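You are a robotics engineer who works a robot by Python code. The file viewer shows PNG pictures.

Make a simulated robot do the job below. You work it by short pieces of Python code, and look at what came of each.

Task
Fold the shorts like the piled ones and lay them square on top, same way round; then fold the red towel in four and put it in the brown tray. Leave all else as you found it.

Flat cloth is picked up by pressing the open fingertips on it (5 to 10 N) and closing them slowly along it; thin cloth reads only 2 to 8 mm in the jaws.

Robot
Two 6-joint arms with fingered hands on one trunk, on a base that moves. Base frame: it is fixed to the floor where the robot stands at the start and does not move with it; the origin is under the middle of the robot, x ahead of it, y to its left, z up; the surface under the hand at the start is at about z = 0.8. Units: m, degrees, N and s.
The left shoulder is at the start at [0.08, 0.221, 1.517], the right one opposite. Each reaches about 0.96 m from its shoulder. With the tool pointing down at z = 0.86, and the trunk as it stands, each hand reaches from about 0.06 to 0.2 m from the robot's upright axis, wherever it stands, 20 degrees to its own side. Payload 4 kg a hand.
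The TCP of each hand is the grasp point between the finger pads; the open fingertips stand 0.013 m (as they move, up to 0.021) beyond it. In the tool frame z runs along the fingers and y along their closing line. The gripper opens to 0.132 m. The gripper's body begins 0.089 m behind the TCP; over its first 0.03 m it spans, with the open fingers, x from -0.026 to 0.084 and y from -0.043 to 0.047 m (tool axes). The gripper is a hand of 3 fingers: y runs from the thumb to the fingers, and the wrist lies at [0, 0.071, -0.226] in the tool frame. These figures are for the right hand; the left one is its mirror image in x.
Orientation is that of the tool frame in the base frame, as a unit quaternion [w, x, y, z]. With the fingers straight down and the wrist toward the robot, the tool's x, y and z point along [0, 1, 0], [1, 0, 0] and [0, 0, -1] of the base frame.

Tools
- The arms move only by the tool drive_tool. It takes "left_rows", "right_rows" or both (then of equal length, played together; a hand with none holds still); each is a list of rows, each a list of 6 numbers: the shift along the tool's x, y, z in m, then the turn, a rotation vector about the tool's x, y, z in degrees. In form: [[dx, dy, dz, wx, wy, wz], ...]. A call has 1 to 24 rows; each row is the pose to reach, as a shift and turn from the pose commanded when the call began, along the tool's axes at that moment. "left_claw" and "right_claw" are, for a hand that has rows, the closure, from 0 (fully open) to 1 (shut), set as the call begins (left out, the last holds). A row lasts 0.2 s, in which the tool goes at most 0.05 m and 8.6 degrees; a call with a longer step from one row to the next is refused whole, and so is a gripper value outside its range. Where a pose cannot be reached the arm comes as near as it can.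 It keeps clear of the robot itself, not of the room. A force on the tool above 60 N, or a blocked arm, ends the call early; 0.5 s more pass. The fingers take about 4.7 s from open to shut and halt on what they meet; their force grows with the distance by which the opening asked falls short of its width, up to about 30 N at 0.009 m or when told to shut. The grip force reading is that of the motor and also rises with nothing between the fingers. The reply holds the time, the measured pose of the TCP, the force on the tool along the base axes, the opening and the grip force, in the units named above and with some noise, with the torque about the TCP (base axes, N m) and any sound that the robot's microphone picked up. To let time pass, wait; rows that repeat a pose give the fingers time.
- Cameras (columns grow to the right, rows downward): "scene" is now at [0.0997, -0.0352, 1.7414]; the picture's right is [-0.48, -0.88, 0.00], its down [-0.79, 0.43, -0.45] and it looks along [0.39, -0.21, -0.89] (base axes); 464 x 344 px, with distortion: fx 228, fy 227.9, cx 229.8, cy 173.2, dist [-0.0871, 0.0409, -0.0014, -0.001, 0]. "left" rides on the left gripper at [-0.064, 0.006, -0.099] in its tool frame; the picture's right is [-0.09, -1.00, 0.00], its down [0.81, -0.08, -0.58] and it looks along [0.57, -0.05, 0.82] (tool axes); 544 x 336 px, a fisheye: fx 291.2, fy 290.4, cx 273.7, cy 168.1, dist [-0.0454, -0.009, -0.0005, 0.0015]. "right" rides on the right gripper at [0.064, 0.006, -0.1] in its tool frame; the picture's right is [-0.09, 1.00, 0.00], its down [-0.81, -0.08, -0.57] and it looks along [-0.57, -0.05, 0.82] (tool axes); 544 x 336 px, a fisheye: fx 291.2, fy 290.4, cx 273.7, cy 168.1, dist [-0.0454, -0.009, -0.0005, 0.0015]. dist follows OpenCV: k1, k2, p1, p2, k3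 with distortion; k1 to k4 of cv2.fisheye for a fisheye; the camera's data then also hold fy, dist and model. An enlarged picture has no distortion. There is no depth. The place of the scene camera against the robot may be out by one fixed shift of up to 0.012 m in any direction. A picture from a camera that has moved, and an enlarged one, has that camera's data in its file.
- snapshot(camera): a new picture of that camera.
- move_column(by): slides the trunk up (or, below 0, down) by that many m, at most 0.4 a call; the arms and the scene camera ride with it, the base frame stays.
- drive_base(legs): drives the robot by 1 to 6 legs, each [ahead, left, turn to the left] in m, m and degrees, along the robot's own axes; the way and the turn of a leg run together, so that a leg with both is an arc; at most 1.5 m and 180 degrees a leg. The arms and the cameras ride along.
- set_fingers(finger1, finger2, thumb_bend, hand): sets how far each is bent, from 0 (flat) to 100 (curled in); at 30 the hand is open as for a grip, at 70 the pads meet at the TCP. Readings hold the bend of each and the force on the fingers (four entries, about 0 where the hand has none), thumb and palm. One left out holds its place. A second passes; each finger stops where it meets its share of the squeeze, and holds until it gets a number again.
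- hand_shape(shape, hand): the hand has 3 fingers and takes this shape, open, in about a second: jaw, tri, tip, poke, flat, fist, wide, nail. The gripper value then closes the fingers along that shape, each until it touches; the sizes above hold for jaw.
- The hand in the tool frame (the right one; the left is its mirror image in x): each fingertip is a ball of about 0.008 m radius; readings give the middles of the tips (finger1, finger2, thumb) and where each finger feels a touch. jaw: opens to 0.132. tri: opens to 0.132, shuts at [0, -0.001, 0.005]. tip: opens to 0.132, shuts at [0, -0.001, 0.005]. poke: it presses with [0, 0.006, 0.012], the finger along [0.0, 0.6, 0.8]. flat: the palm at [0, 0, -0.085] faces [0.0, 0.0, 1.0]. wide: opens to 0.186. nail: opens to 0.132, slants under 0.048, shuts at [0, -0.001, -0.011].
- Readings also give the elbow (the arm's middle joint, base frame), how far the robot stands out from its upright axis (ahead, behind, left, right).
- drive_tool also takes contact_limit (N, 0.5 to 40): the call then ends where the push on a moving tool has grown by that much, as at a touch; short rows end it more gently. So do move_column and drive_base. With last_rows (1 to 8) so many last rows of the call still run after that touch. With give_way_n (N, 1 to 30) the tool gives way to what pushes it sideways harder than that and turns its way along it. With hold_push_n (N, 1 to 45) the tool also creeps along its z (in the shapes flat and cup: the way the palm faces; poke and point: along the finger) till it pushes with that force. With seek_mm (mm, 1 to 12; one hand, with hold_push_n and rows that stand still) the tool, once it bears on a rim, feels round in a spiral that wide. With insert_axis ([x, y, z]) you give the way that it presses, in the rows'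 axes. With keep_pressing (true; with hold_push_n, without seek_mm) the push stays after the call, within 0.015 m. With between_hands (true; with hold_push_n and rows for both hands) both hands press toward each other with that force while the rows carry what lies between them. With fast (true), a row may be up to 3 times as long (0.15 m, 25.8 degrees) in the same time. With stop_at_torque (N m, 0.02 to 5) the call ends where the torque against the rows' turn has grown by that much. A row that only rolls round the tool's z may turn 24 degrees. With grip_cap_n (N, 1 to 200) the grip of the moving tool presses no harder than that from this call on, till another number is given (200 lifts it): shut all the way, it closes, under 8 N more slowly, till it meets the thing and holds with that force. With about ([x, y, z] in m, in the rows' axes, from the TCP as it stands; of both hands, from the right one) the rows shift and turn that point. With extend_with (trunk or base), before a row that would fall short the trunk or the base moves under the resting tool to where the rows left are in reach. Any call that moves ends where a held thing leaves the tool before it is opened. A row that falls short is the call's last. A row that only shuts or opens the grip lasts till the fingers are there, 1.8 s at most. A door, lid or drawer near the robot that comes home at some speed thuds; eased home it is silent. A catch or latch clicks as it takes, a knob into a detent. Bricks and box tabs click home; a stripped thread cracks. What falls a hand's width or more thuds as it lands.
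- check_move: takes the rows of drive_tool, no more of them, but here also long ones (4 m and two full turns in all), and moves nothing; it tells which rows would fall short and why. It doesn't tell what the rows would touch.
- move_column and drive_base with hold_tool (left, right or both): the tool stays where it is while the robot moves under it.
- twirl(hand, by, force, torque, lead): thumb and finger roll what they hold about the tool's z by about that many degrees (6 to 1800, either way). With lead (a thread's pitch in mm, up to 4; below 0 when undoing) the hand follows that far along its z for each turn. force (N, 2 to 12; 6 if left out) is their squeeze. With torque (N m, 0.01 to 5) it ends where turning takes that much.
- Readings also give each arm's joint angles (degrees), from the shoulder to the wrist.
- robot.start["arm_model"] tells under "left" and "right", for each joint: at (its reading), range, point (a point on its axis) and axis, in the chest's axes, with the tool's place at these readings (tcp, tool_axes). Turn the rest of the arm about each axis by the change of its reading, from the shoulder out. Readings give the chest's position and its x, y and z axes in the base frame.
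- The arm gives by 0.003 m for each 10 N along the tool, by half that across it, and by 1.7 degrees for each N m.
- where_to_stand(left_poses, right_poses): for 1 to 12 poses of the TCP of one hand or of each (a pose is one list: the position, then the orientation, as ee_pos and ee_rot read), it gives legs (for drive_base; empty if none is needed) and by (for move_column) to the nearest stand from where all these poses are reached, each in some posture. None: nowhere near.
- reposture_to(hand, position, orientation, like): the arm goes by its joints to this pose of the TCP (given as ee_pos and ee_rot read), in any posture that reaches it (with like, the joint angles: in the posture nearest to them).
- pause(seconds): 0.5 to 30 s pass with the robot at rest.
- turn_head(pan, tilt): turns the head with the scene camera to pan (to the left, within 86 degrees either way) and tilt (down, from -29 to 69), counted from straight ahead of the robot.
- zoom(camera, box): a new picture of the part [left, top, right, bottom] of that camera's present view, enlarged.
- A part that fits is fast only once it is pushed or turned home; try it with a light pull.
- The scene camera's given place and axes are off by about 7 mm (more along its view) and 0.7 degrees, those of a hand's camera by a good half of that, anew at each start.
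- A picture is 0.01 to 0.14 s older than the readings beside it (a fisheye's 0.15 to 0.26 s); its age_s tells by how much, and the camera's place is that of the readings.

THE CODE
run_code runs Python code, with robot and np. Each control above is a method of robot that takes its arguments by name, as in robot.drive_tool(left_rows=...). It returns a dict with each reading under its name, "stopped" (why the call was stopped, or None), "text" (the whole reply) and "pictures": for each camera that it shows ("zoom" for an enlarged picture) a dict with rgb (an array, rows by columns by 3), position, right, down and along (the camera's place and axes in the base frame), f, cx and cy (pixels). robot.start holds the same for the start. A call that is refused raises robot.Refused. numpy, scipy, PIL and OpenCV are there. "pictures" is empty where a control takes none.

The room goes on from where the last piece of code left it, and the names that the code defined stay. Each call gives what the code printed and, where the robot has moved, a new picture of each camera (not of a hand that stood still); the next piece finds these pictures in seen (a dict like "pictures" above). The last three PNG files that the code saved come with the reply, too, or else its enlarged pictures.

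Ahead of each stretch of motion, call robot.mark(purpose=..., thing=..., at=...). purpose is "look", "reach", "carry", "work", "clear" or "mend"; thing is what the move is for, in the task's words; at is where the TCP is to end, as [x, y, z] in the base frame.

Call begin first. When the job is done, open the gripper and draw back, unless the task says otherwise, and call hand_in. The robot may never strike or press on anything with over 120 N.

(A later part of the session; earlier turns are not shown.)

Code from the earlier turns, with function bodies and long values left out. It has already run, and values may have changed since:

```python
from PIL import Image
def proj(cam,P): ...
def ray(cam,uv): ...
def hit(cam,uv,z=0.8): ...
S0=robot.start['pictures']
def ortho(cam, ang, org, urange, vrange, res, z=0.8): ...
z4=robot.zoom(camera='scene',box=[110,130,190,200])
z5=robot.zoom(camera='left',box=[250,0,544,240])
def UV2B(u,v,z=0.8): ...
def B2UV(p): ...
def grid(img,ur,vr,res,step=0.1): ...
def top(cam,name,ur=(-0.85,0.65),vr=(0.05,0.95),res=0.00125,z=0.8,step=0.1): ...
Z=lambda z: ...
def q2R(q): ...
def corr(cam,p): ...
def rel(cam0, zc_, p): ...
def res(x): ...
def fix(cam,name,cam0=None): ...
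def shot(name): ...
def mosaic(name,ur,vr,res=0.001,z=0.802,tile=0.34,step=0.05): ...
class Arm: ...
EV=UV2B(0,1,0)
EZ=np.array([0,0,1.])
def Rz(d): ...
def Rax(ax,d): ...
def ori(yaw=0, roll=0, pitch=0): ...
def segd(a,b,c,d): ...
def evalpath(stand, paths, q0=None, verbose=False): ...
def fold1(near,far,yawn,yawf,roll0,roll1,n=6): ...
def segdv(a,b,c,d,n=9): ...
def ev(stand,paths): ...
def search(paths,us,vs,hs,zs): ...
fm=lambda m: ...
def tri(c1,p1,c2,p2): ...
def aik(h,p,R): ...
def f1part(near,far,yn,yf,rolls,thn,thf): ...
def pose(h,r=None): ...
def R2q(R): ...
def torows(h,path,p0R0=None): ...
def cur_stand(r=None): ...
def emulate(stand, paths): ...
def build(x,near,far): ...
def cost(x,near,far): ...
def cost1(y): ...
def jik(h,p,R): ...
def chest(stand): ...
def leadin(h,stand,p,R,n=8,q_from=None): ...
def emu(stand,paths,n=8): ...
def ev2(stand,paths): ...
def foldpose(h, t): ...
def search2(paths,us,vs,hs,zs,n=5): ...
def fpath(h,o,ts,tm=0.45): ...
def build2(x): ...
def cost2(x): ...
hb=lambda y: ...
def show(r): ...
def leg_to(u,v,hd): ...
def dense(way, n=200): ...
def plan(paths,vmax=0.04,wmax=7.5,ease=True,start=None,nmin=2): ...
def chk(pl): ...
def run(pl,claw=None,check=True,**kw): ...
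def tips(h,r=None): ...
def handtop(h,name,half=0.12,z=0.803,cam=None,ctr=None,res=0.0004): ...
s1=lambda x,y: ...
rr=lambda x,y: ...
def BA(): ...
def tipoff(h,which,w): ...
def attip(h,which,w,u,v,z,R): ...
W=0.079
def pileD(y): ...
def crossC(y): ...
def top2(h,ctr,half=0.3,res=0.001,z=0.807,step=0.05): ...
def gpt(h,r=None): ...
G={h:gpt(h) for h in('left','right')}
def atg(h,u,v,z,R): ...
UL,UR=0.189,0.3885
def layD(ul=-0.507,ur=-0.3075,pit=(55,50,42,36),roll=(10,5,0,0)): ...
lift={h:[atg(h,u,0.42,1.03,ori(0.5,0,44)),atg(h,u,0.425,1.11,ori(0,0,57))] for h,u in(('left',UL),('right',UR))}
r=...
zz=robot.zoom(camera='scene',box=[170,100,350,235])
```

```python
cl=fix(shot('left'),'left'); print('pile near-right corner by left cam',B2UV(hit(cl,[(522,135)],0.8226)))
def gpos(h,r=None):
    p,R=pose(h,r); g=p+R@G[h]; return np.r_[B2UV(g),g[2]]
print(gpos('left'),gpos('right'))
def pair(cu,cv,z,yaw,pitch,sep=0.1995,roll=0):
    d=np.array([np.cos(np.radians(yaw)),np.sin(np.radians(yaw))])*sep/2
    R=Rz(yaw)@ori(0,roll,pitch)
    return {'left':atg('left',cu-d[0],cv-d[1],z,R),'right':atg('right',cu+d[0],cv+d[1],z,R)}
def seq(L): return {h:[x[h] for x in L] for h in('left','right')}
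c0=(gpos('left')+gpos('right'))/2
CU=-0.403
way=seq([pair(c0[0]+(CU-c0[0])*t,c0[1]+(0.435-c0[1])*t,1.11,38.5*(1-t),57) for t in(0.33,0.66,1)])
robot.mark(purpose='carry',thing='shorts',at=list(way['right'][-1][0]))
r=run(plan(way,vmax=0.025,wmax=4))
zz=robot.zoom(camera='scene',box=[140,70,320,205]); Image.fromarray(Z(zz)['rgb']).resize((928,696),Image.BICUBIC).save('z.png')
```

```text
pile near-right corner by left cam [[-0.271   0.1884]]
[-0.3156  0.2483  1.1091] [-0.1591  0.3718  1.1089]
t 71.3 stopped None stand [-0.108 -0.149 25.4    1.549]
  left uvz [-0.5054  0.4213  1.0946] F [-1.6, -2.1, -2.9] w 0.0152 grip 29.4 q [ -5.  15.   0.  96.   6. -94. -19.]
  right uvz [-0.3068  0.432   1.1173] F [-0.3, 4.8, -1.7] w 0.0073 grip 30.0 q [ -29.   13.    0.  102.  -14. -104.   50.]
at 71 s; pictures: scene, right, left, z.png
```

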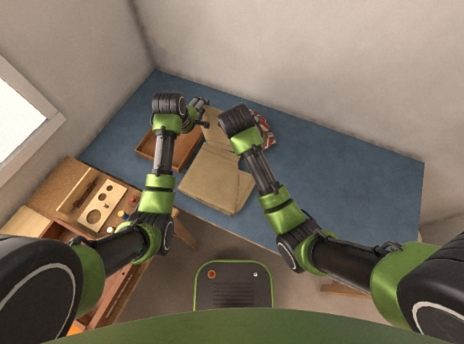

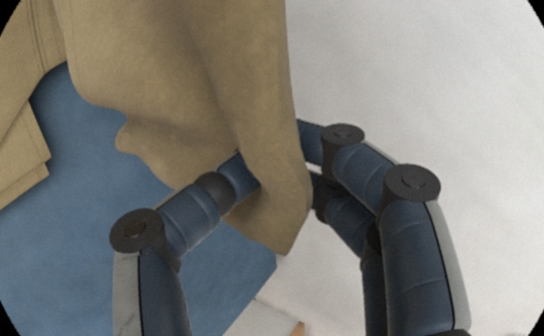

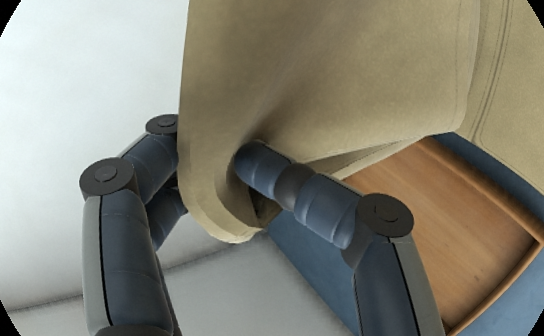

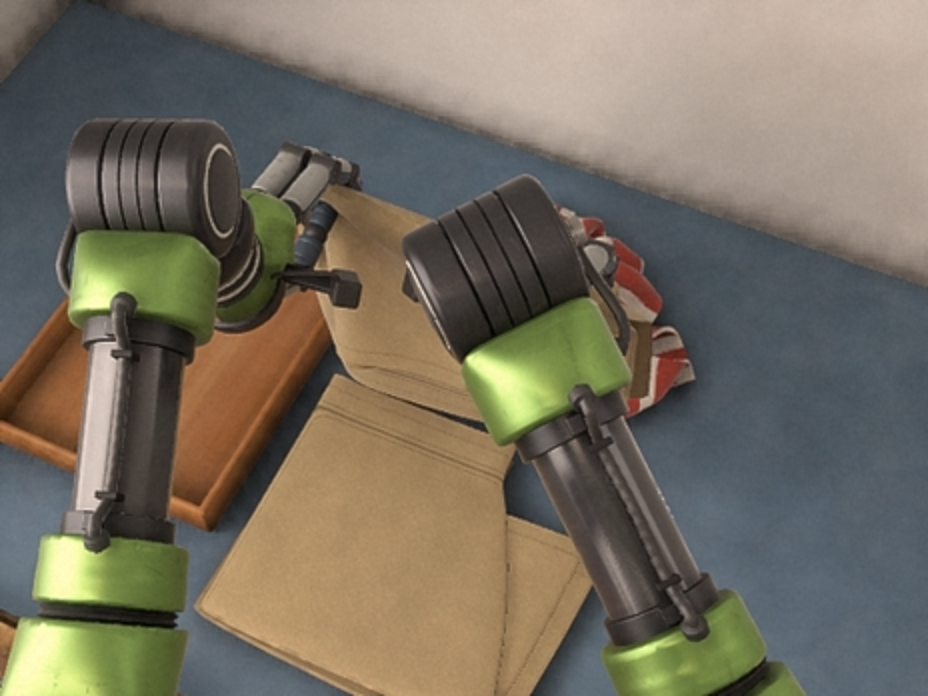

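```python
c_s=shot('scene'); c_r=shot('right'); c_l=shot('left')
zr=Z(robot.zoom(camera='right',box=[0,0,180,200])); zl_=Z(robot.zoom(camera='left',box=[390,0,544,200]))
zs1=Z(robot.zoom(camera='scene',box=[190,125,250,170]))
Image.fromarray(np.hstack([zr['rgb'],zl_['rgb']])).save('z2.png')
Image.fromarray(zs1['rgb']).resize((928,696),Image.BICUBIC).save('z.png')
```

```text
at 73 s; pictures: z2.png, z.png
```

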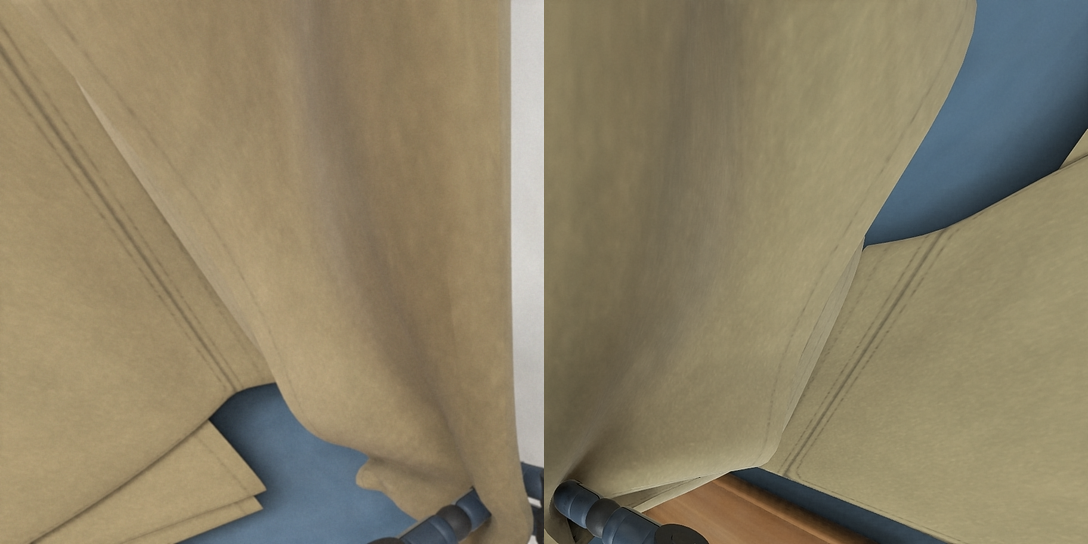

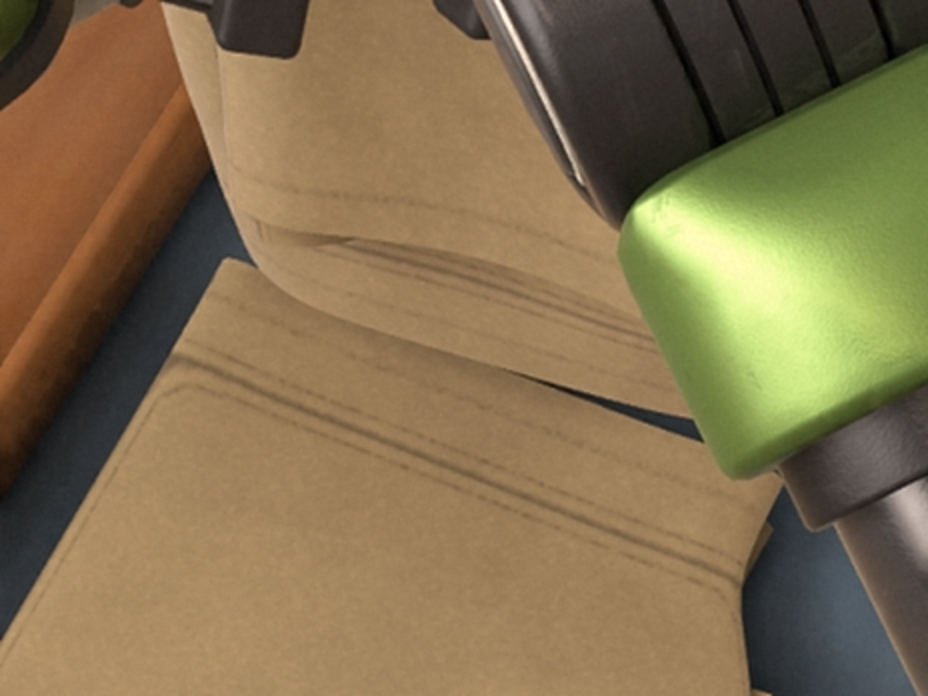

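```python
zs=fix(zs1,'scene',c_s); zl2=fix(zl_,'left',c_l); zr2=fix(zr,'right',c_r)
print('pile WL scene',B2UV(hit(zs,[(226/2,258/2)],0.821)),'WR',B2UV(hit(zs,[(783/2,475/2)],0.821)))
for z_ in(0.85,0.86,0.87): print(z_,'waist edge',B2UV(hit(zs,[(258/2,266/2),(300/2,303/2),(500/2,366/2),(690/2,416/2)],z_)).tolist())
print('left cam: pile WR',B2UV(hit(zl2,[(866-544,247)],0.821)),'band L',B2UV(hit(zl2,[(783-544,473),(980-544,540)],0.821)),'bandR',B2UV(hit(zl2,[(950-544,227)],0.821)))
print('right cam: pH1,pH2, bandR',B2UV(hit(zr2,[(266,490)],0.8185)),B2UV(hit(zr2,[(262,508)],0.8145)),B2UV(hit(zr2,[(240,390)],0.821)))
print('scene band L,R',B2UV(hit(zs,[(172/2,354/2),(742/2,585/2)],0.821)))
print('hem corner',tri(zs,(240/2,228/2),zl2,(770-544,464)))
```

```text
pile WL scene [[-0.5422  0.4533]] WR [[-0.3487  0.456 ]]
0.85 waist edge [[-0.5198946950295283, 0.43944749966330604], [-0.5018823899117483, 0.4330191600028966], [-0.43623776106038403, 0.43878281039653666], [-0.3764985923318932, 0.44727127399116257]]
0.86 waist edge [[-0.5158912222656377, 0.4341138648027749], [-0.49807601230924786, 0.427755865647623], [-0.43314968345520544, 0.43345644873271466], [-0.37406419569785454, 0.4418520294291664]]
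0.87 waist edge [[-0.511887749501747, 0.4287802299422437], [-0.49426963470674756, 0.4224925712923496], [-0.4300616058500268, 0.4281300870688927], [-0.3716297990638159, 0.43643278486717024]]
left cam: pile WR [[-0.3565  0.4544]] band L [[-0.545   0.4161]
 [-0.536   0.2823]] bandR [[-0.3523  0.4132]]
right cam: pH1,pH2, bandR [[-0.2563  0.3821]] [[-0.2381  0.3696]] [[-0.3532  0.4134]]
scene band L,R [[-0.5407  0.4145]
 [-0.3442  0.4157]]
hem corner (array([-0.5033,  0.4047,  0.9298]), np.float64(0.009624800268570483))
at 73 s; pictures: none, as the robot has not moved
```

```python
way=seq([pair(-0.418,0.449,1.095,0,57),pair(-0.420,0.436,1.064,0,55),pair(-0.417,0.39,1.018,0,52),pair(-0.413,0.335,0.965,0,47)])
robot.mark(purpose='carry',thing='shorts',at=list(way['right'][-1][0]))
r=run(plan(way,vmax=0.012,wmax=3))
print(gpos('left'),gpos('right'))
zz=robot.zoom(camera='scene',box=[150,100,290,205]); Image.fromarray(Z(zz)['rgb']).resize((928,696),Image.BICUBIC).save('z.png')
```

```text
t 77.4 stopped None stand [-0.108 -0.149 25.4    1.549]
  left uvz [-0.5119  0.3222  0.9518] F [-1.5, -2.1, -2.2] w 0.015 grip 30.1 q [ -1.   4.   0.  89.   3. -86. -24.]
  right uvz [-0.3131  0.3361  0.971 ] F [1.7, 5.0, -0.7] w 0.0073 grip 30.0 q [-36.   6.   0.  90.  -6. -92.  62.]
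[-0.5119  0.3357  0.9651] [-0.3132  0.3356  0.9647]
at 77 s; pictures: scene, right, left, z.png
```

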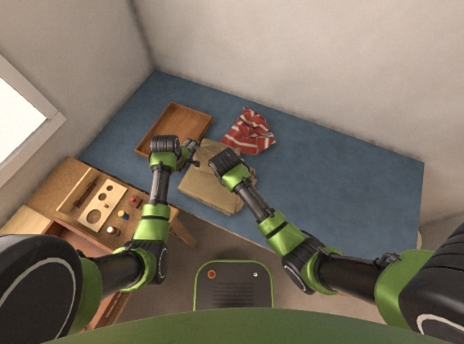

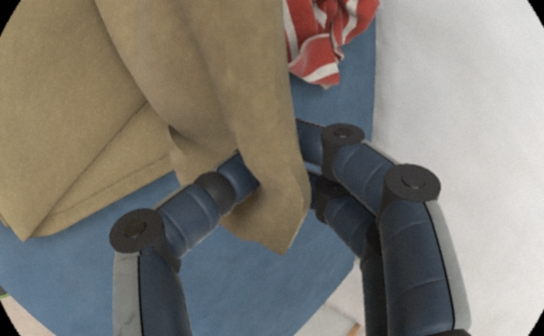

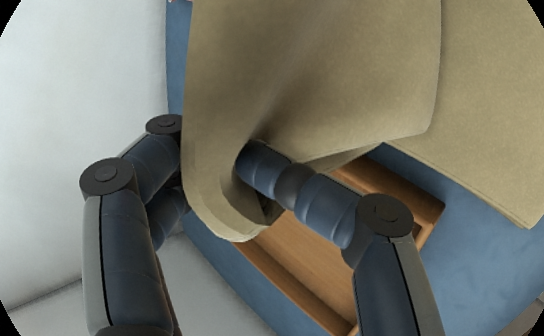

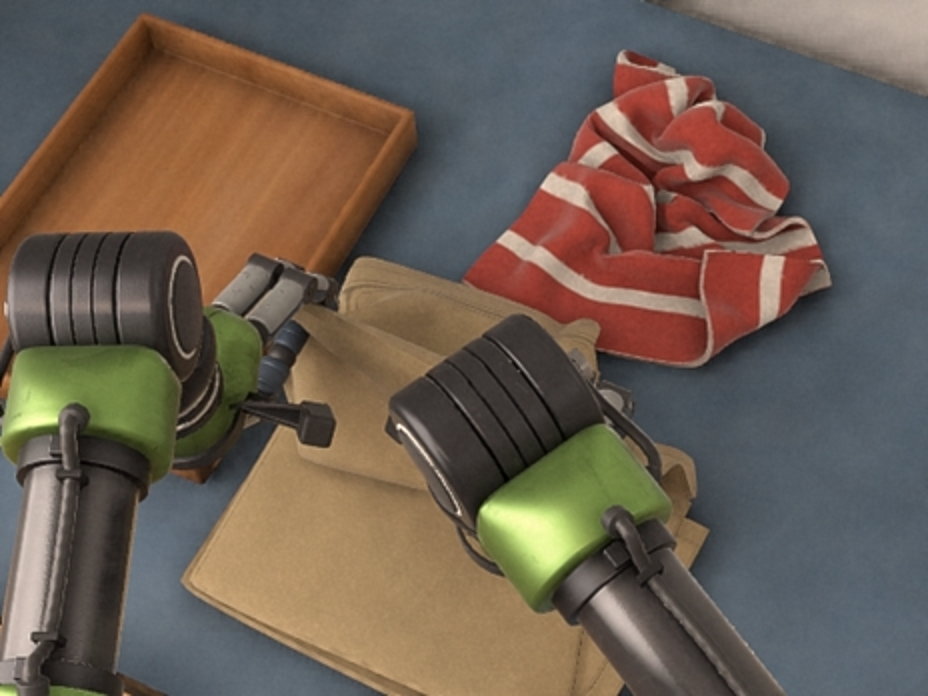

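```python
c_s=shot('scene'); zs=fix(Z(zz),'scene',c_s)
for z_ in(0.83,0.84): print(z_,B2UV(hit(zs,[(357/2,258/2),(460/2,285/2),(597/2,320/2)],z_)).tolist())
print('pile near-left',B2UV(hit(zs,[(183/2,578/2)],0.818)))
zs1=Z(robot.zoom(camera='scene',box=[185,130,265,190])); Image.fromarray(zs1['rgb']).resize((928,696),Image.BICUBIC).save('z.png')
zr=Z(robot.zoom(camera='right',box=[40,0,300,240])); zl_=Z(robot.zoom(camera='left',box=[280,0,544,240]))
Image.fromarray(np.hstack([zr['rgb'],zl_['rgb']])).save('z2.png')
```

```text
0.83 [[-0.5517117799910083, 0.4620414691875294], [-0.4709313849077388, 0.4733204881756201], [-0.36631270805908445, 0.4886847545127424]]
0.84 [[-0.5474487068755292, 0.45656818133039834], [-0.467533300110849, 0.46772642572138823], [-0.36403486949628483, 0.4829261730450592]]
pile near-left [[-0.5408  0.1873]]
at 77 s; pictures: z.png, z2.png
```

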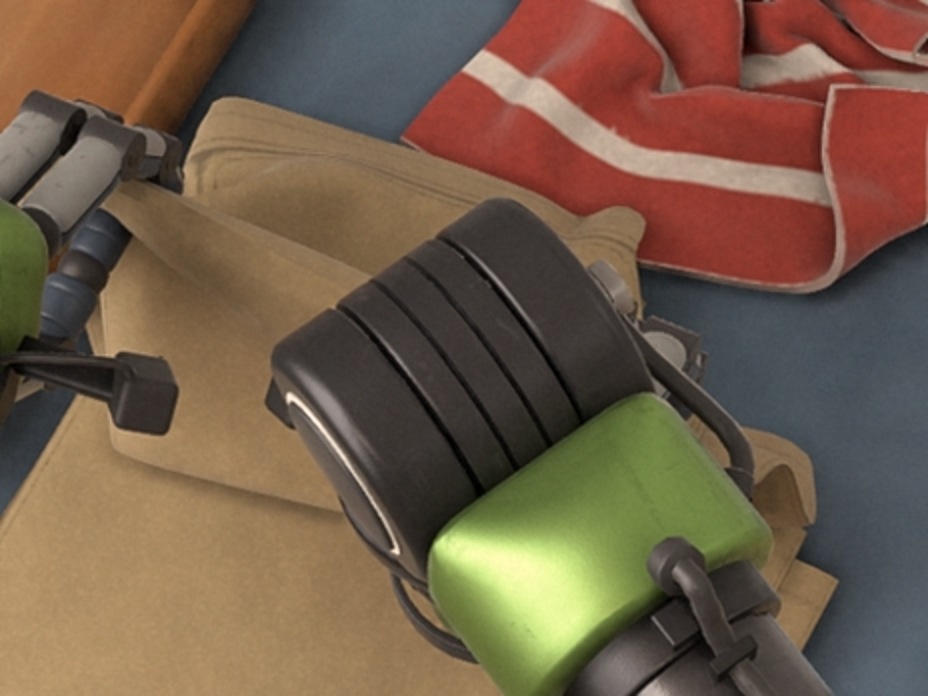

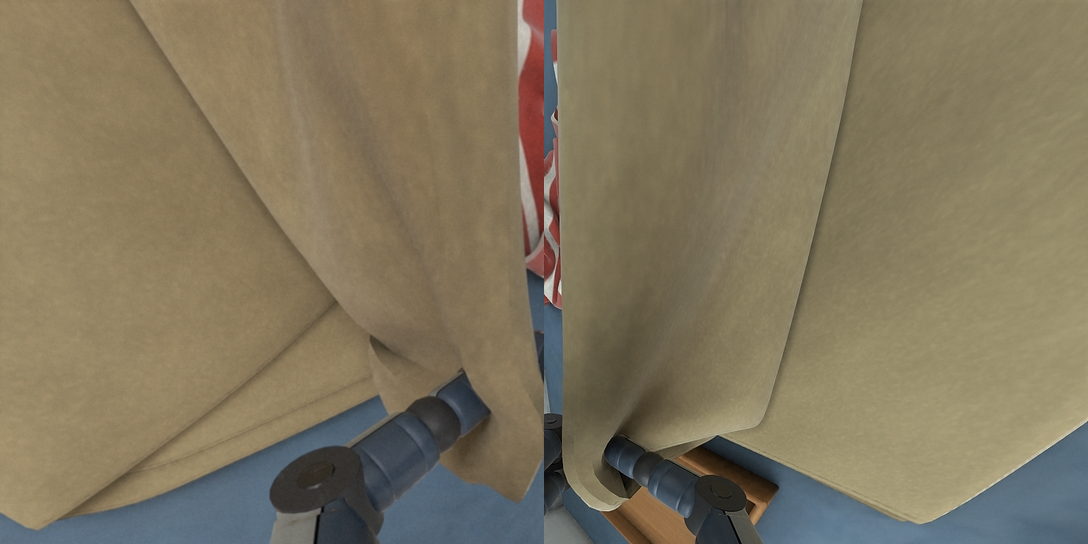

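```python
way=seq([pair(-0.410,0.283,0.912,0,43),pair(-0.407,0.235,0.868,0,39),pair(-0.406,0.213,0.850,0,37)])
robot.mark(purpose='carry',thing='shorts',at=list(way['right'][-1][0]))
r=run(plan(way,vmax=0.012,wmax=3))
print(gpos('left'),gpos('right'),tips('left'),tips('right'))
c_s=shot('scene')
zz=robot.zoom(camera='scene',box=[160,125,280,225]); Image.fromarray(Z(zz)['rgb']).resize((928,696),Image.BICUBIC).save('z.png')
M=mosaic('m.png',(-0.65,-0.15),(0.08,0.55),0.0007,z=0.835)
```

```text
t 81.1 stopped None stand [-0.108 -0.149 25.4    1.549]
  left uvz [-0.5056  0.1974  0.8416] F [-0.6, -2.8, 2.9] w 0.015 grip 30.4 q [  4.  -6.   0.  84.  -2. -80. -29.]
  right uvz [-0.3064  0.2155  0.8576] F [2.8, 5.3, 1.6] w 0.0073 grip 30.4 q [-47.   2.   0.  79.   2. -81.  72.]
[-0.5056  0.2131  0.8523] [-0.3064  0.2139  0.8515] [[-0.4939  0.2244  0.8555]
 [-0.5173  0.2233  0.856 ]
 [-0.5053  0.2038  0.8499]] [[-0.3185  0.2228  0.8579]
 [-0.2941  0.2227  0.8561]
 [-0.3066  0.2059  0.8478]]
at 81 s; pictures: scene, right, left, z.png, m.png
```

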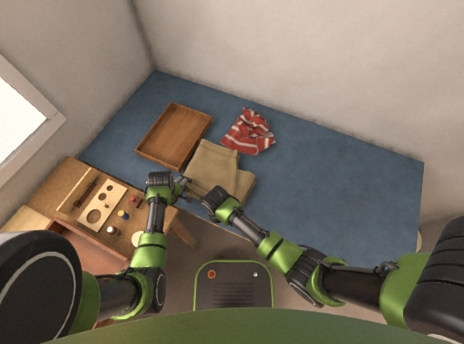

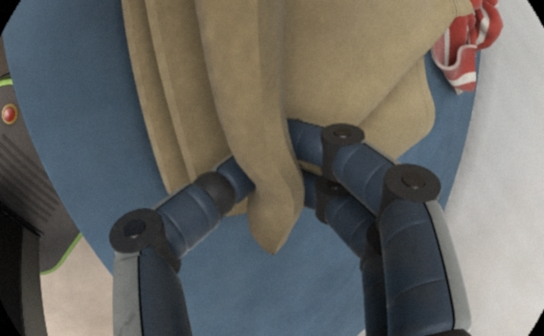

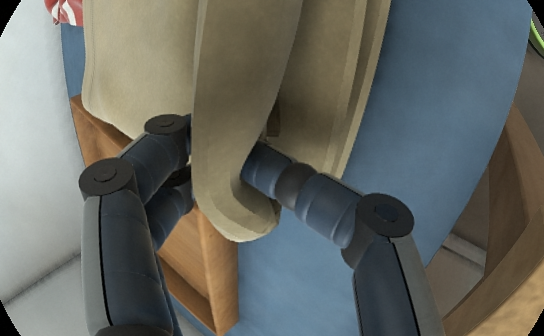

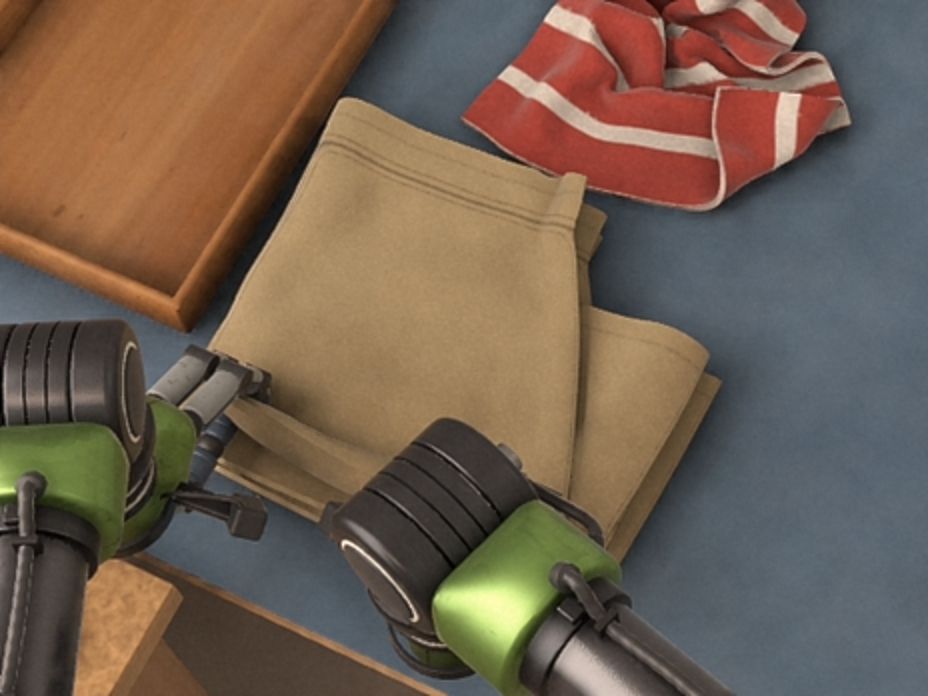

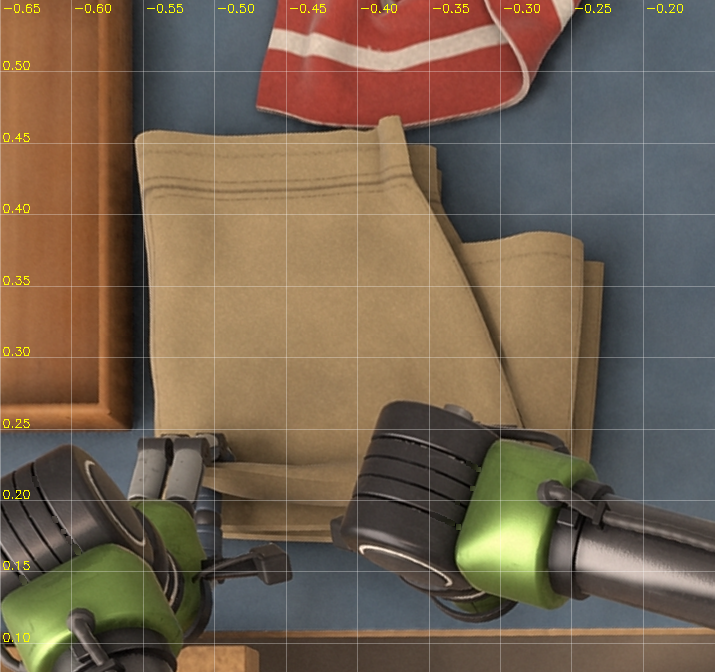

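```python
robot.mark(purpose='clear',thing='shorts',at=list(UV2B(-0.306,0.21,0.865)))
def tw(h,dy,dv):
    p,R=pose(h); return [(p+R[:,1]*dy+EV*dv,R)]
pl=plan({'left':tw('left',0.028,-0.012),'right':tw('right',0.010,-0.012)},vmax=0.006,nmin=6)
r=run(pl,claw={'left':0.7,'right':0.7})
print(tips('left'),tips('right'))
```

```text
t 83.9 stopped None stand [-0.108 -0.149 25.4    1.549]
  left uvz [-0.5069  0.208   0.8624] F [0.0, 0.2, 12.0] w 0.0433 grip 0.1 q [  3.  -5.   0.  86.  -2. -85. -28.]
  right uvz [-0.3043  0.2106  0.8622] F [0.1, 2.1, -1.0] w 0.0409 grip 0.1 q [-48.   1.   0.  80.   3. -82.  72.]
[[-0.4941  0.2333  0.875 ]
 [-0.5195  0.2337  0.8747]
 [-0.5072  0.184   0.8383]] [[-0.3158  0.2351  0.8752]
 [-0.2926  0.236   0.8748]
 [-0.3043  0.1898  0.842 ]]
at 84 s; pictures: scene, right, left
```

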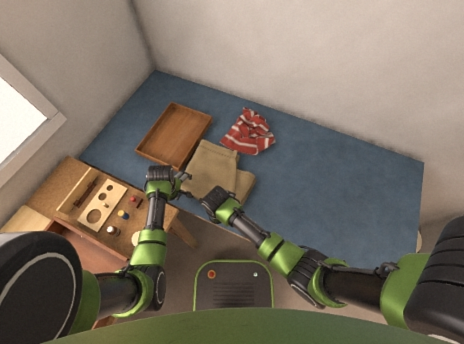

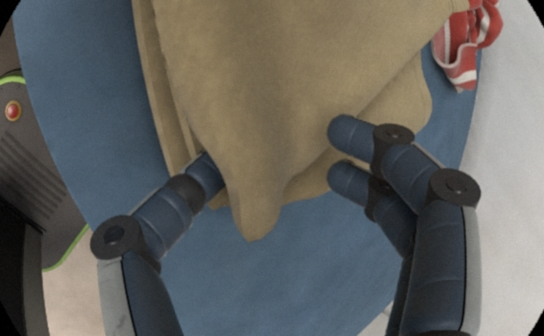

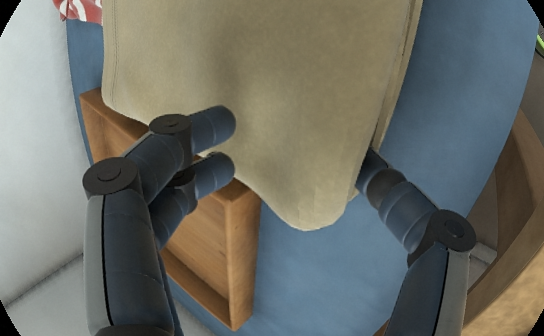

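```python
out={}
for h in('left','right'):
    p,R=pose(h); u=B2UV(p)[0]
    out[h]=[(p-EV*0.012+EZ*(0.008 if h=='left' else 0.003),R),(p-EV*0.04+EZ*0.012,ori(0,0,33)),(p-EV*0.05+EZ*0.04,ori(0,0,28)),(p-EV*0.03+EZ*0.11,ori(0,0,25))]
print(fm(ev2(cur_stand(),out)[1]))
robot.mark(purpose='clear',thing='shorts',at=list(out['right'][-1][0]))
r=run(plan(out,vmax=0.018,wmax=4))
zz=robot.zoom(camera='scene',box=[160,125,280,225]); Image.fromarray(Z(zz)['rgb']).resize((928,696),Image.BICUBIC).save('z.png')
```

```text
{'reach': 0.12, 'q6': -0.15, 'yaw': 56.88, 'q7': 97.04, 'q5': 149.55, 'sing': 82.4, 'arms': 0.18, 'body': 0.21, 'q4': 42.54, 'q2': 58.46, 'elbz': 1.17}
t 86.4 stopped None stand [-0.108 -0.149 25.4    1.549]
  left uvz [-0.5067  0.1769  0.9671] F [-0.9, 0.4, -1.2] w 0.0389 grip 0.0 q [   3.   -4.    0.  105.   -7. -114.  -30.]
  right uvz [-0.3053  0.1807  0.9722] F [-0.6, 2.0, 0.0] w 0.0407 grip 0.2 q [ -45.    1.    0.  101.   15. -106.   74.]
at 86 s; pictures: scene, right, left, z.png
```

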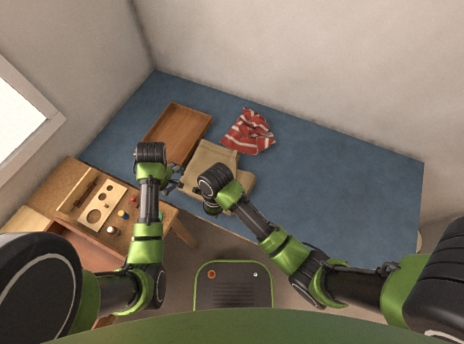

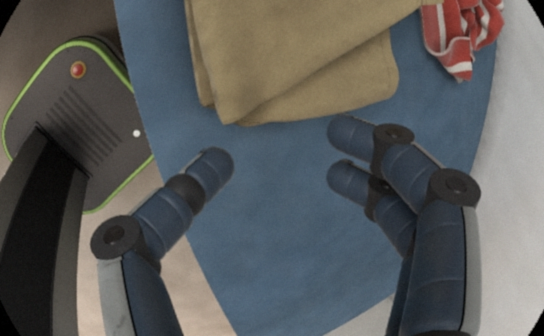

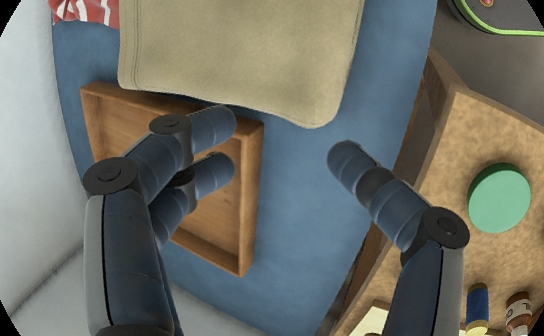

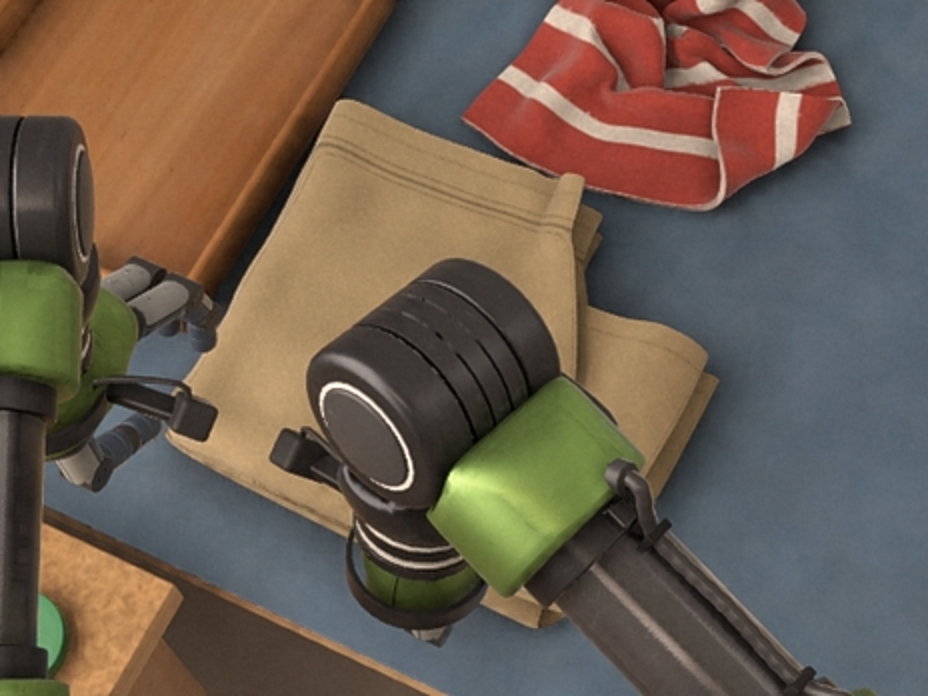

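```python
c_s=shot('scene'); zt1=Z(robot.zoom(camera='scene',box=[215,102,285,160]))
Image.fromarray(zt1['rgb']).resize((928,696),Image.BICUBIC).save('z.png')
Image.fromarray(Z(z4)['rgb']).resize((928,696),Image.BICUBIC).save('z1.png')
c_r=shot('right'); c_l=shot('left')
zr=Z(robot.zoom(camera='right',box=[380,0,520,100])); zl_=Z(robot.zoom(camera='left',box=[40,0,160,60]))
Image.fromarray(np.hstack([zr['rgb'],zl_['rgb']])).save('z2.png')
```

```text
at 86 s; pictures: z.png, z1.png, z2.png
```

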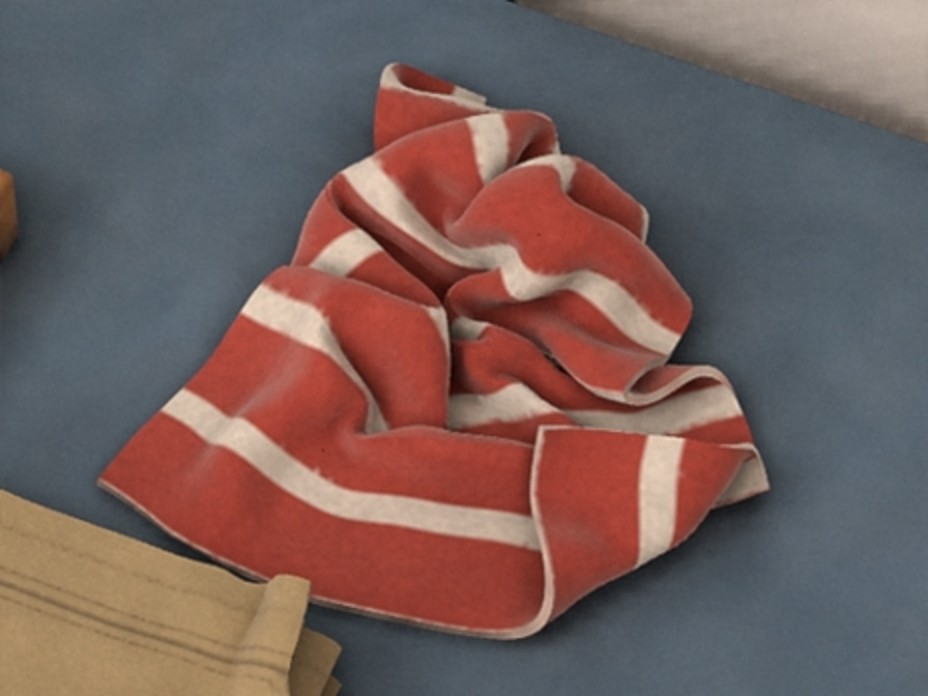

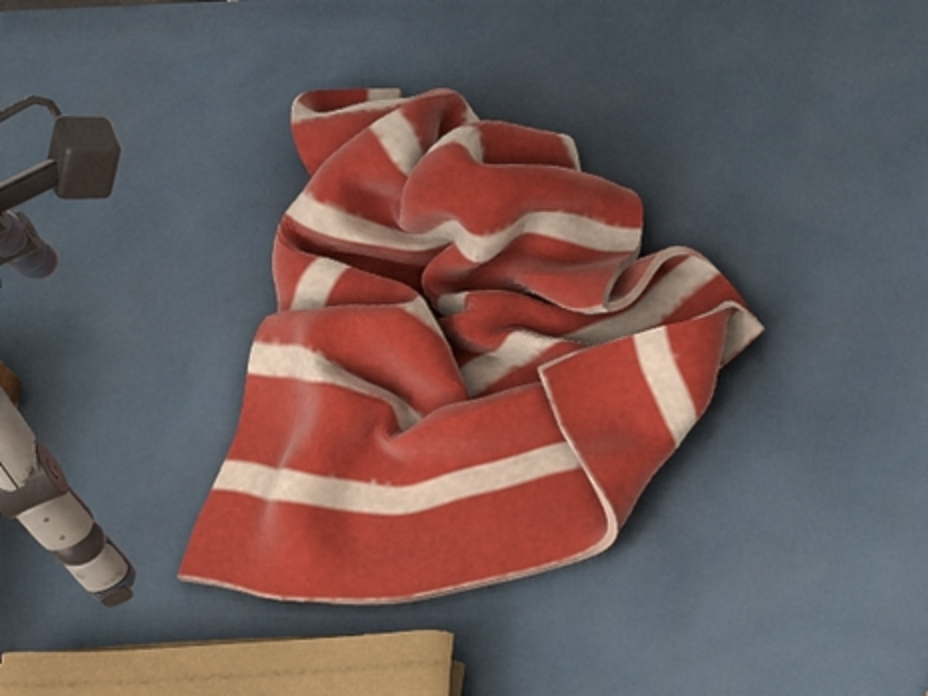

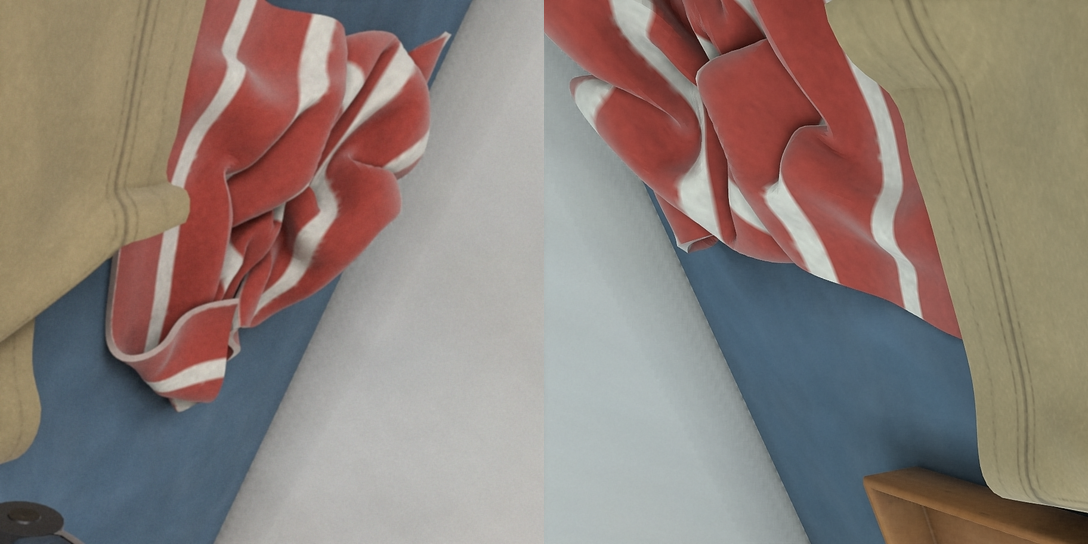

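```python
A1=fix(zt1,'scene',c_s); A0=fix(Z(z4),'scene',S0['scene']); Rr=fix(zr,'right',c_r); L5=fix(Z(z5),'left',S0['left']); Ll=fix(zl_,'left',c_l)
print('corner2',tri(A1,(541/2,427/2),Rr,(238,298)),tri(A0,(539/2,368/2),Rr,(238,298)),tri(A0,(539/2,368/2),A1,(541/2,427/2)))
print('corner1',B2UV(hit(A1,[(98/2,483/2)],0.803)),B2UV(hit(A0,[(178/2,577/2)],0.803)),B2UV(hit(L5,[(84,390)],0.803)))
print('stripe end on flap',tri(A0,(650/2,330/2),Rr,(225,368)),tri(A1,(665/2,435/2),Rr,(225,368)))
print('right tip',tri(A0,(763/2,329/2),Rr,(181,411)))
print('top of heap',tri(A0,(640/2,235/2),Rr,(262,312)), tri(A0,(292/2,105/2),Rr,(447,34)))
# short edge of the flap: intersect scene rays with the curve seen from the right camera
cur_r=np.array([(238,298),(215,302),(195,308),(178,322),(165,342),(148,356),(130,358),(115,350),(108,335)],float)
cur_d=np.concatenate([np.linspace(cur_r[i],cur_r[i+1],10) for i in range(len(cur_r)-1)])
for px in[(556,405),(575,450),(598,490),(612,520),(600,550)]:
    b=min((tri(A0,(px[0]/2,px[1]/2),Rr,tuple(q)) for q in cur_d),key=lambda t:t[1]); print(px,np.round(b[0],3),round(b[1],4))
print('under-layer stripe at flap',tri(A0,(575/2,455/2),Rr,(153,342)))
```

```text
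corner2 (array([-0.3195,  0.5778,  0.8334]), np.float64(0.0054382439201983756)) (array([-0.3232,  0.5719,  0.8381]), np.float64(0.0010742463804808205)) (array([-0.3122,  0.5555,  0.8671]), np.float64(0.0035926658787130542))
corner1 [[-0.4806  0.4918]] [[-0.4894  0.4921]] [[-0.489   0.4947]]
stripe end on flap (array([-0.2736,  0.5881,  0.8393]), np.float64(0.0017812520128543455)) (array([-0.2703,  0.5939,  0.8351]), np.float64(0.0026545827305319955))
right tip (array([-0.2301,  0.6028,  0.8095]), np.float64(0.00043416405300318025))
top of heap (array([-0.2975,  0.6595,  0.8108]), np.float64(0.012555113007648227)) (array([-0.4619,  0.7292,  0.8242]), np.float64(0.0021066415354038747))
(556, 405) [-0.319  0.56   0.824] 0.0005
(575, 450) [-0.309  0.539  0.821] 0.0006
(598, 490) [-0.296  0.516  0.825] 0.0002
(612, 520) [-0.291  0.505  0.817] 0.0004
(600, 550) [-0.295  0.49   0.818] 0.0001
under-layer stripe at flap (array([-0.3036,  0.5333,  0.8157]), np.float64(0.01586212855040211))
at 86 s; pictures: none, as the robot has not moved
```

```python
def towP(pm,pt,zt=1.30,vt=0.53):
    P={'left':[(UV2B(-0.455,0.508,0.86),ori(90)),(UV2B(-0.455,0.508,0.815),ori(90)),(UV2B(-0.455,0.52,0.95),ori(90,0,pm*0.5)),(UV2B(-0.455,0.53,1.1),ori(90,0,pm)),(UV2B(-0.455,vt,zt),ori(90,0,pt))],
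       'right':[attip('right','t',W,-0.25,0.52,0.818,ori(-95,-25,0)),(UV2B(-0.22,0.52,0.815),ori(-90)),(UV2B(-0.22,0.52,0.95),ori(-90,0,pm*0.5)),(UV2B(-0.22,0.53,1.1),ori(-90,0,pm)),(UV2B(-0.22,vt,zt),ori(-90,0,pt))]}
    return P
for pm,pt,zt in[(30,60,1.3),(40,70,1.3),(25,45,1.2)]:
    print(pm,pt,zt); search2(towP(pm,pt,zt),[-0.11,-0.07],[0,-0.04,-0.08,-0.15],[15,20,25,30,35,40],[1.4,1.45,1.5,1.549],n=4)
```

```text
30 60 1.3
1.21 [-0.11 -0.04 15.    1.45] {'reach': 0.02, 'q6': 6.83, 'yaw': 78.46, 'q7': 41.38, 'q5': 101.38, 'sing': 68.68, 'arms': 0.24, 'body': 0.27, 'q4': 11.23, 'q2': 76.2, 'elbz': 1.09}
1.09 [-0.11  0.   15.    1.5 ] {'reach': 0.02, 'q6': 8.73, 'yaw': 73.38, 'q7': 39.62, 'q5': 99.93, 'sing': 61.77, 'arms': 0.23, 'body': 0.24, 'q4': 8.03, 'q2': 69.87, 'elbz': 1.13}
1.01 [-0.11 -0.04 20.    1.4 ] {'reach': 0.03, 'q6': 4.04, 'yaw': 82.99, 'q7': 39.53, 'q5': 101.53, 'sing': 77.05, 'arms': 0.23, 'body': 0.28, 'q4': 7.29, 'q2': 75.59, 'elbz': 1.04}
0.98 [-0.11  0.   15.    1.45] {'reach': 0.05, 'q6': 3.9, 'yaw': 73.38, 'q7': 38.06, 'q5': 98.35, 'sing': 69.17, 'arms': 0.23, 'body': 0.26, 'q4': 6.28, 'q2': 71.28, 'elbz': 1.08}
40 70 1.3
2.22 [-0.11 -0.04 15.    1.4 ] {'reach': 0.05, 'q6': 9.12, 'yaw': 76.45, 'q7': 39.89, 'q5': 98.71, 'sing': 75.79, 'arms': 0.24, 'body': 0.27, 'q4': 8.87, 'q2': 75.9, 'elbz': 1.04}
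2.2 [-0.07  0.   15.    1.45] {'reach': 0.04, 'q6': 8.82, 'yaw': 66.66, 'q7': 35.1, 'q5': 92.29, 'sing': 65.64, 'arms': 0.24, 'body': 0.24, 'q4': 11.12, 'q2': 72.52, 'elbz': 1.08}
1.89 [-0.07 -0.04 15.    1.4 ] {'reach': 0.03, 'q6': 7.56, 'yaw': 71.95, 'q7': 37.1, 'q5': 94.58, 'sing': 72.23, 'arms': 0.24, 'body': 0.27, 'q4': 14.25, 'q2': 79.21, 'elbz': 1.04}
1.49 [-0.07  0.   20.    1.4 ] {'reach': 0.05, 'q6': 5.94, 'yaw': 70.43, 'q7': 33.27, 'q5': 93.05, 'sing': 73.85, 'arms': 0.23, 'body': 0.25, 'q4': 6.43, 'q2': 71.92, 'elbz': 1.03}
25 45 1.2
1.09 [-0.11  0.   15.    1.5 ] {'reach': 0.02, 'q6': 5.29, 'yaw': 77.97, 'q7': 39.62, 'q5': 106.45, 'sing': 61.77, 'arms': 0.23, 'body': 0.24, 'q4': 15.47, 'q2': 71.11, 'elbz': 1.13}
0.88 [-0.11  0.   25.    1.45] {'reach': 0.02, 'q6': 3.53, 'yaw': 87.23, 'q7': 37.46, 'q5': 106.77, 'sing': 71.08, 'arms': 0.23, 'body': 0.25, 'q4': 5.52, 'q2': 66.55, 'elbz': 1.08}
0.88 [-0.11 -0.04 15.    1.45] {'reach': 0.02, 'q6': 3.53, 'yaw': 82.33, 'q7': 41.38, 'q5': 106.8, 'sing': 68.68, 'arms': 0.24, 'body': 0.27, 'q4': 17.83, 'q2': 77.48, 'elbz': 1.09}
0.64 [-0.11 -0.04 25.    1.4 ] {'reach': 0.01, 'q6': 2.57, 'yaw': 92.2, 'q7': 39.41, 'q5': 107.32, 'sing': 78.26, 'arms': 0.23, 'body': 0.28, 'q4': 8.83, 'q2': 74.05, 'elbz': 1.03}
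at 86 s; pictures: none, as the robot has not moved
```

```python
robot.mark(purpose='reach',thing='red towel',at=list(UV2B(-0.22,0.35,0.97)))
r=show(robot.drive_base(legs=[leg_to(-0.10,-0.02,12)]))
cs=cur_stand()
RS=ori(-105,-24,0)
gl=(UV2B(-0.47,0.505,0.985),ori(90)); gr=attip('right','t',W,-0.342,0.556,0.965,RS)
wl=leadin('left',cs,*gl,n=5); wr=leadin('right',cs,*gr,n=5)
print([np.round(np.r_[B2UV(p),p[2]],3) for p,R in wl]); print([np.round(np.r_[B2UV(p),p[2]],3) for p,R in wr])
pl=plan({'left':wl,'right':wr},vmax=0.04,wmax=8); print(len(pl['left']),chk(pl)); print(fm(ev2(cs,pl)[1]))
```

```text
t 88.6 stopped None stand [-0.1   -0.019 11.6    1.549]
  left uvz [-0.4097  0.389   0.9673] F [-0.3, 0.6, -0.3] w 0.0389 grip 0.1 q [   3.   -4.    0.  105.   -7. -114.  -30.]
  right uvz [-0.2133  0.3454  0.9726] F [0.3, 1.2, 0.0] w 0.0407 grip 0.1 q [ -45.    1.    0.  101.   14. -106.   74.]
[array([-0.428,  0.432,  0.965]), array([-0.448,  0.465,  0.963]), array([-0.463,  0.486,  0.964]), array([-0.472,  0.499,  0.97 ]), array([-0.47 ,  0.505,  0.985])]
[array([-0.233,  0.39 ,  0.966]), array([-0.25 ,  0.433,  0.963]), array([-0.267,  0.472,  0.966]), array([-0.285,  0.509,  0.975]), array([-0.302,  0.544,  0.988])]
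15 every row is in reach
{'reach': 0.02, 'q6': 0.78, 'yaw': 62.67, 'q7': 24.53, 'q5': 125.81, 'sing': 68.45, 'arms': 0.16, 'body': 0.23, 'q4': 43.91, 'q2': 63.6, 'elbz': 1.17}
at 89 s; pictures: scene, right, left
```

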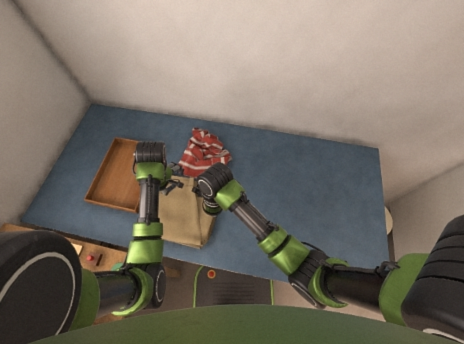

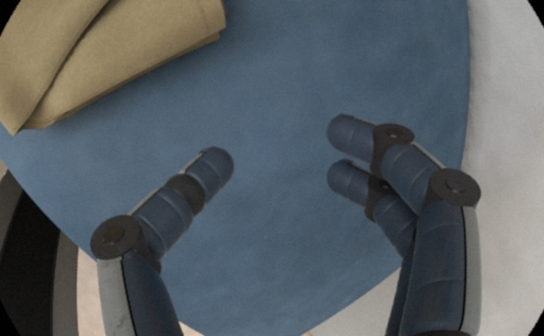

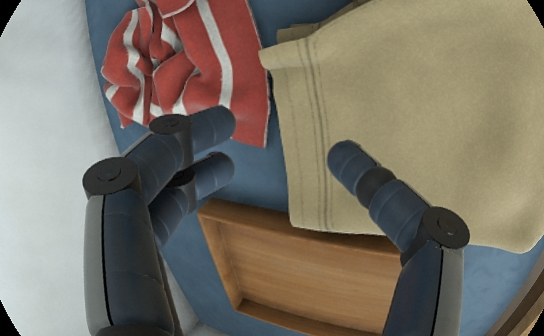

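```python
gl=(UV2B(-0.495,0.505,0.975),ori(90))
wl=leadin('left',cs,*gl,n=5)
pl=plan({'left':wl,'right':wr},vmax=0.04,wmax=8)
robot.mark(purpose='reach',thing='red towel',at=list(gr[0]-EZ*0.1))
r=run(pl,claw={'right':0.4})
if r and not r['stopped']: r=show(robot.move_column(by=-0.10))
a=handtop('left',None,half=0.12,z=0.803); b=handtop('right',None,half=0.12,z=0.825); Image.fromarray(np.hstack([a[:600,:600],b[:600,:600]])).save('h.png')
print(tips('left'),tips('right'))
```

```text
t 92.2 stopped None stand [-0.1   -0.018 11.6    1.549]
  left uvz [-0.4949  0.5058  0.9745] F [0.2, -0.1, -0.3] w 0.0389 grip 0.1 q [  14.   26.    0.   66.   37. -108.   71.]
  right uvz [-0.3018  0.5452  0.9873] F [0.5, 0.3, 0.2] w 0.0777 grip 0.1 q [-34.  38.   0.  49.   4. -70. 148.]
t 94.1 stopped None stand [-0.1   -0.018 11.6    1.449]
  left uvz [-0.4948  0.5056  0.8755] F [-0.1, 0.0, 0.3] w 0.0389 grip 0.0 q [  14.   26.    0.   66.   37. -108.   71.]
  right uvz [-0.3022  0.5448  0.8872] F [0.0, 0.5, -0.2] w 0.0777 grip 0.1 q [-34.  38.   0.  48.   4. -70. 148.]
[[-0.5228  0.5183  0.8705]
 [-0.5228  0.4929  0.87  ]
 [-0.4663  0.506   0.8714]] [[-0.2563  0.5444  0.9025]
 [-0.2611  0.5209  0.8999]
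 [-0.3436  0.5577  0.8647]]
at 94 s; pictures: scene, right, left, h.png
```

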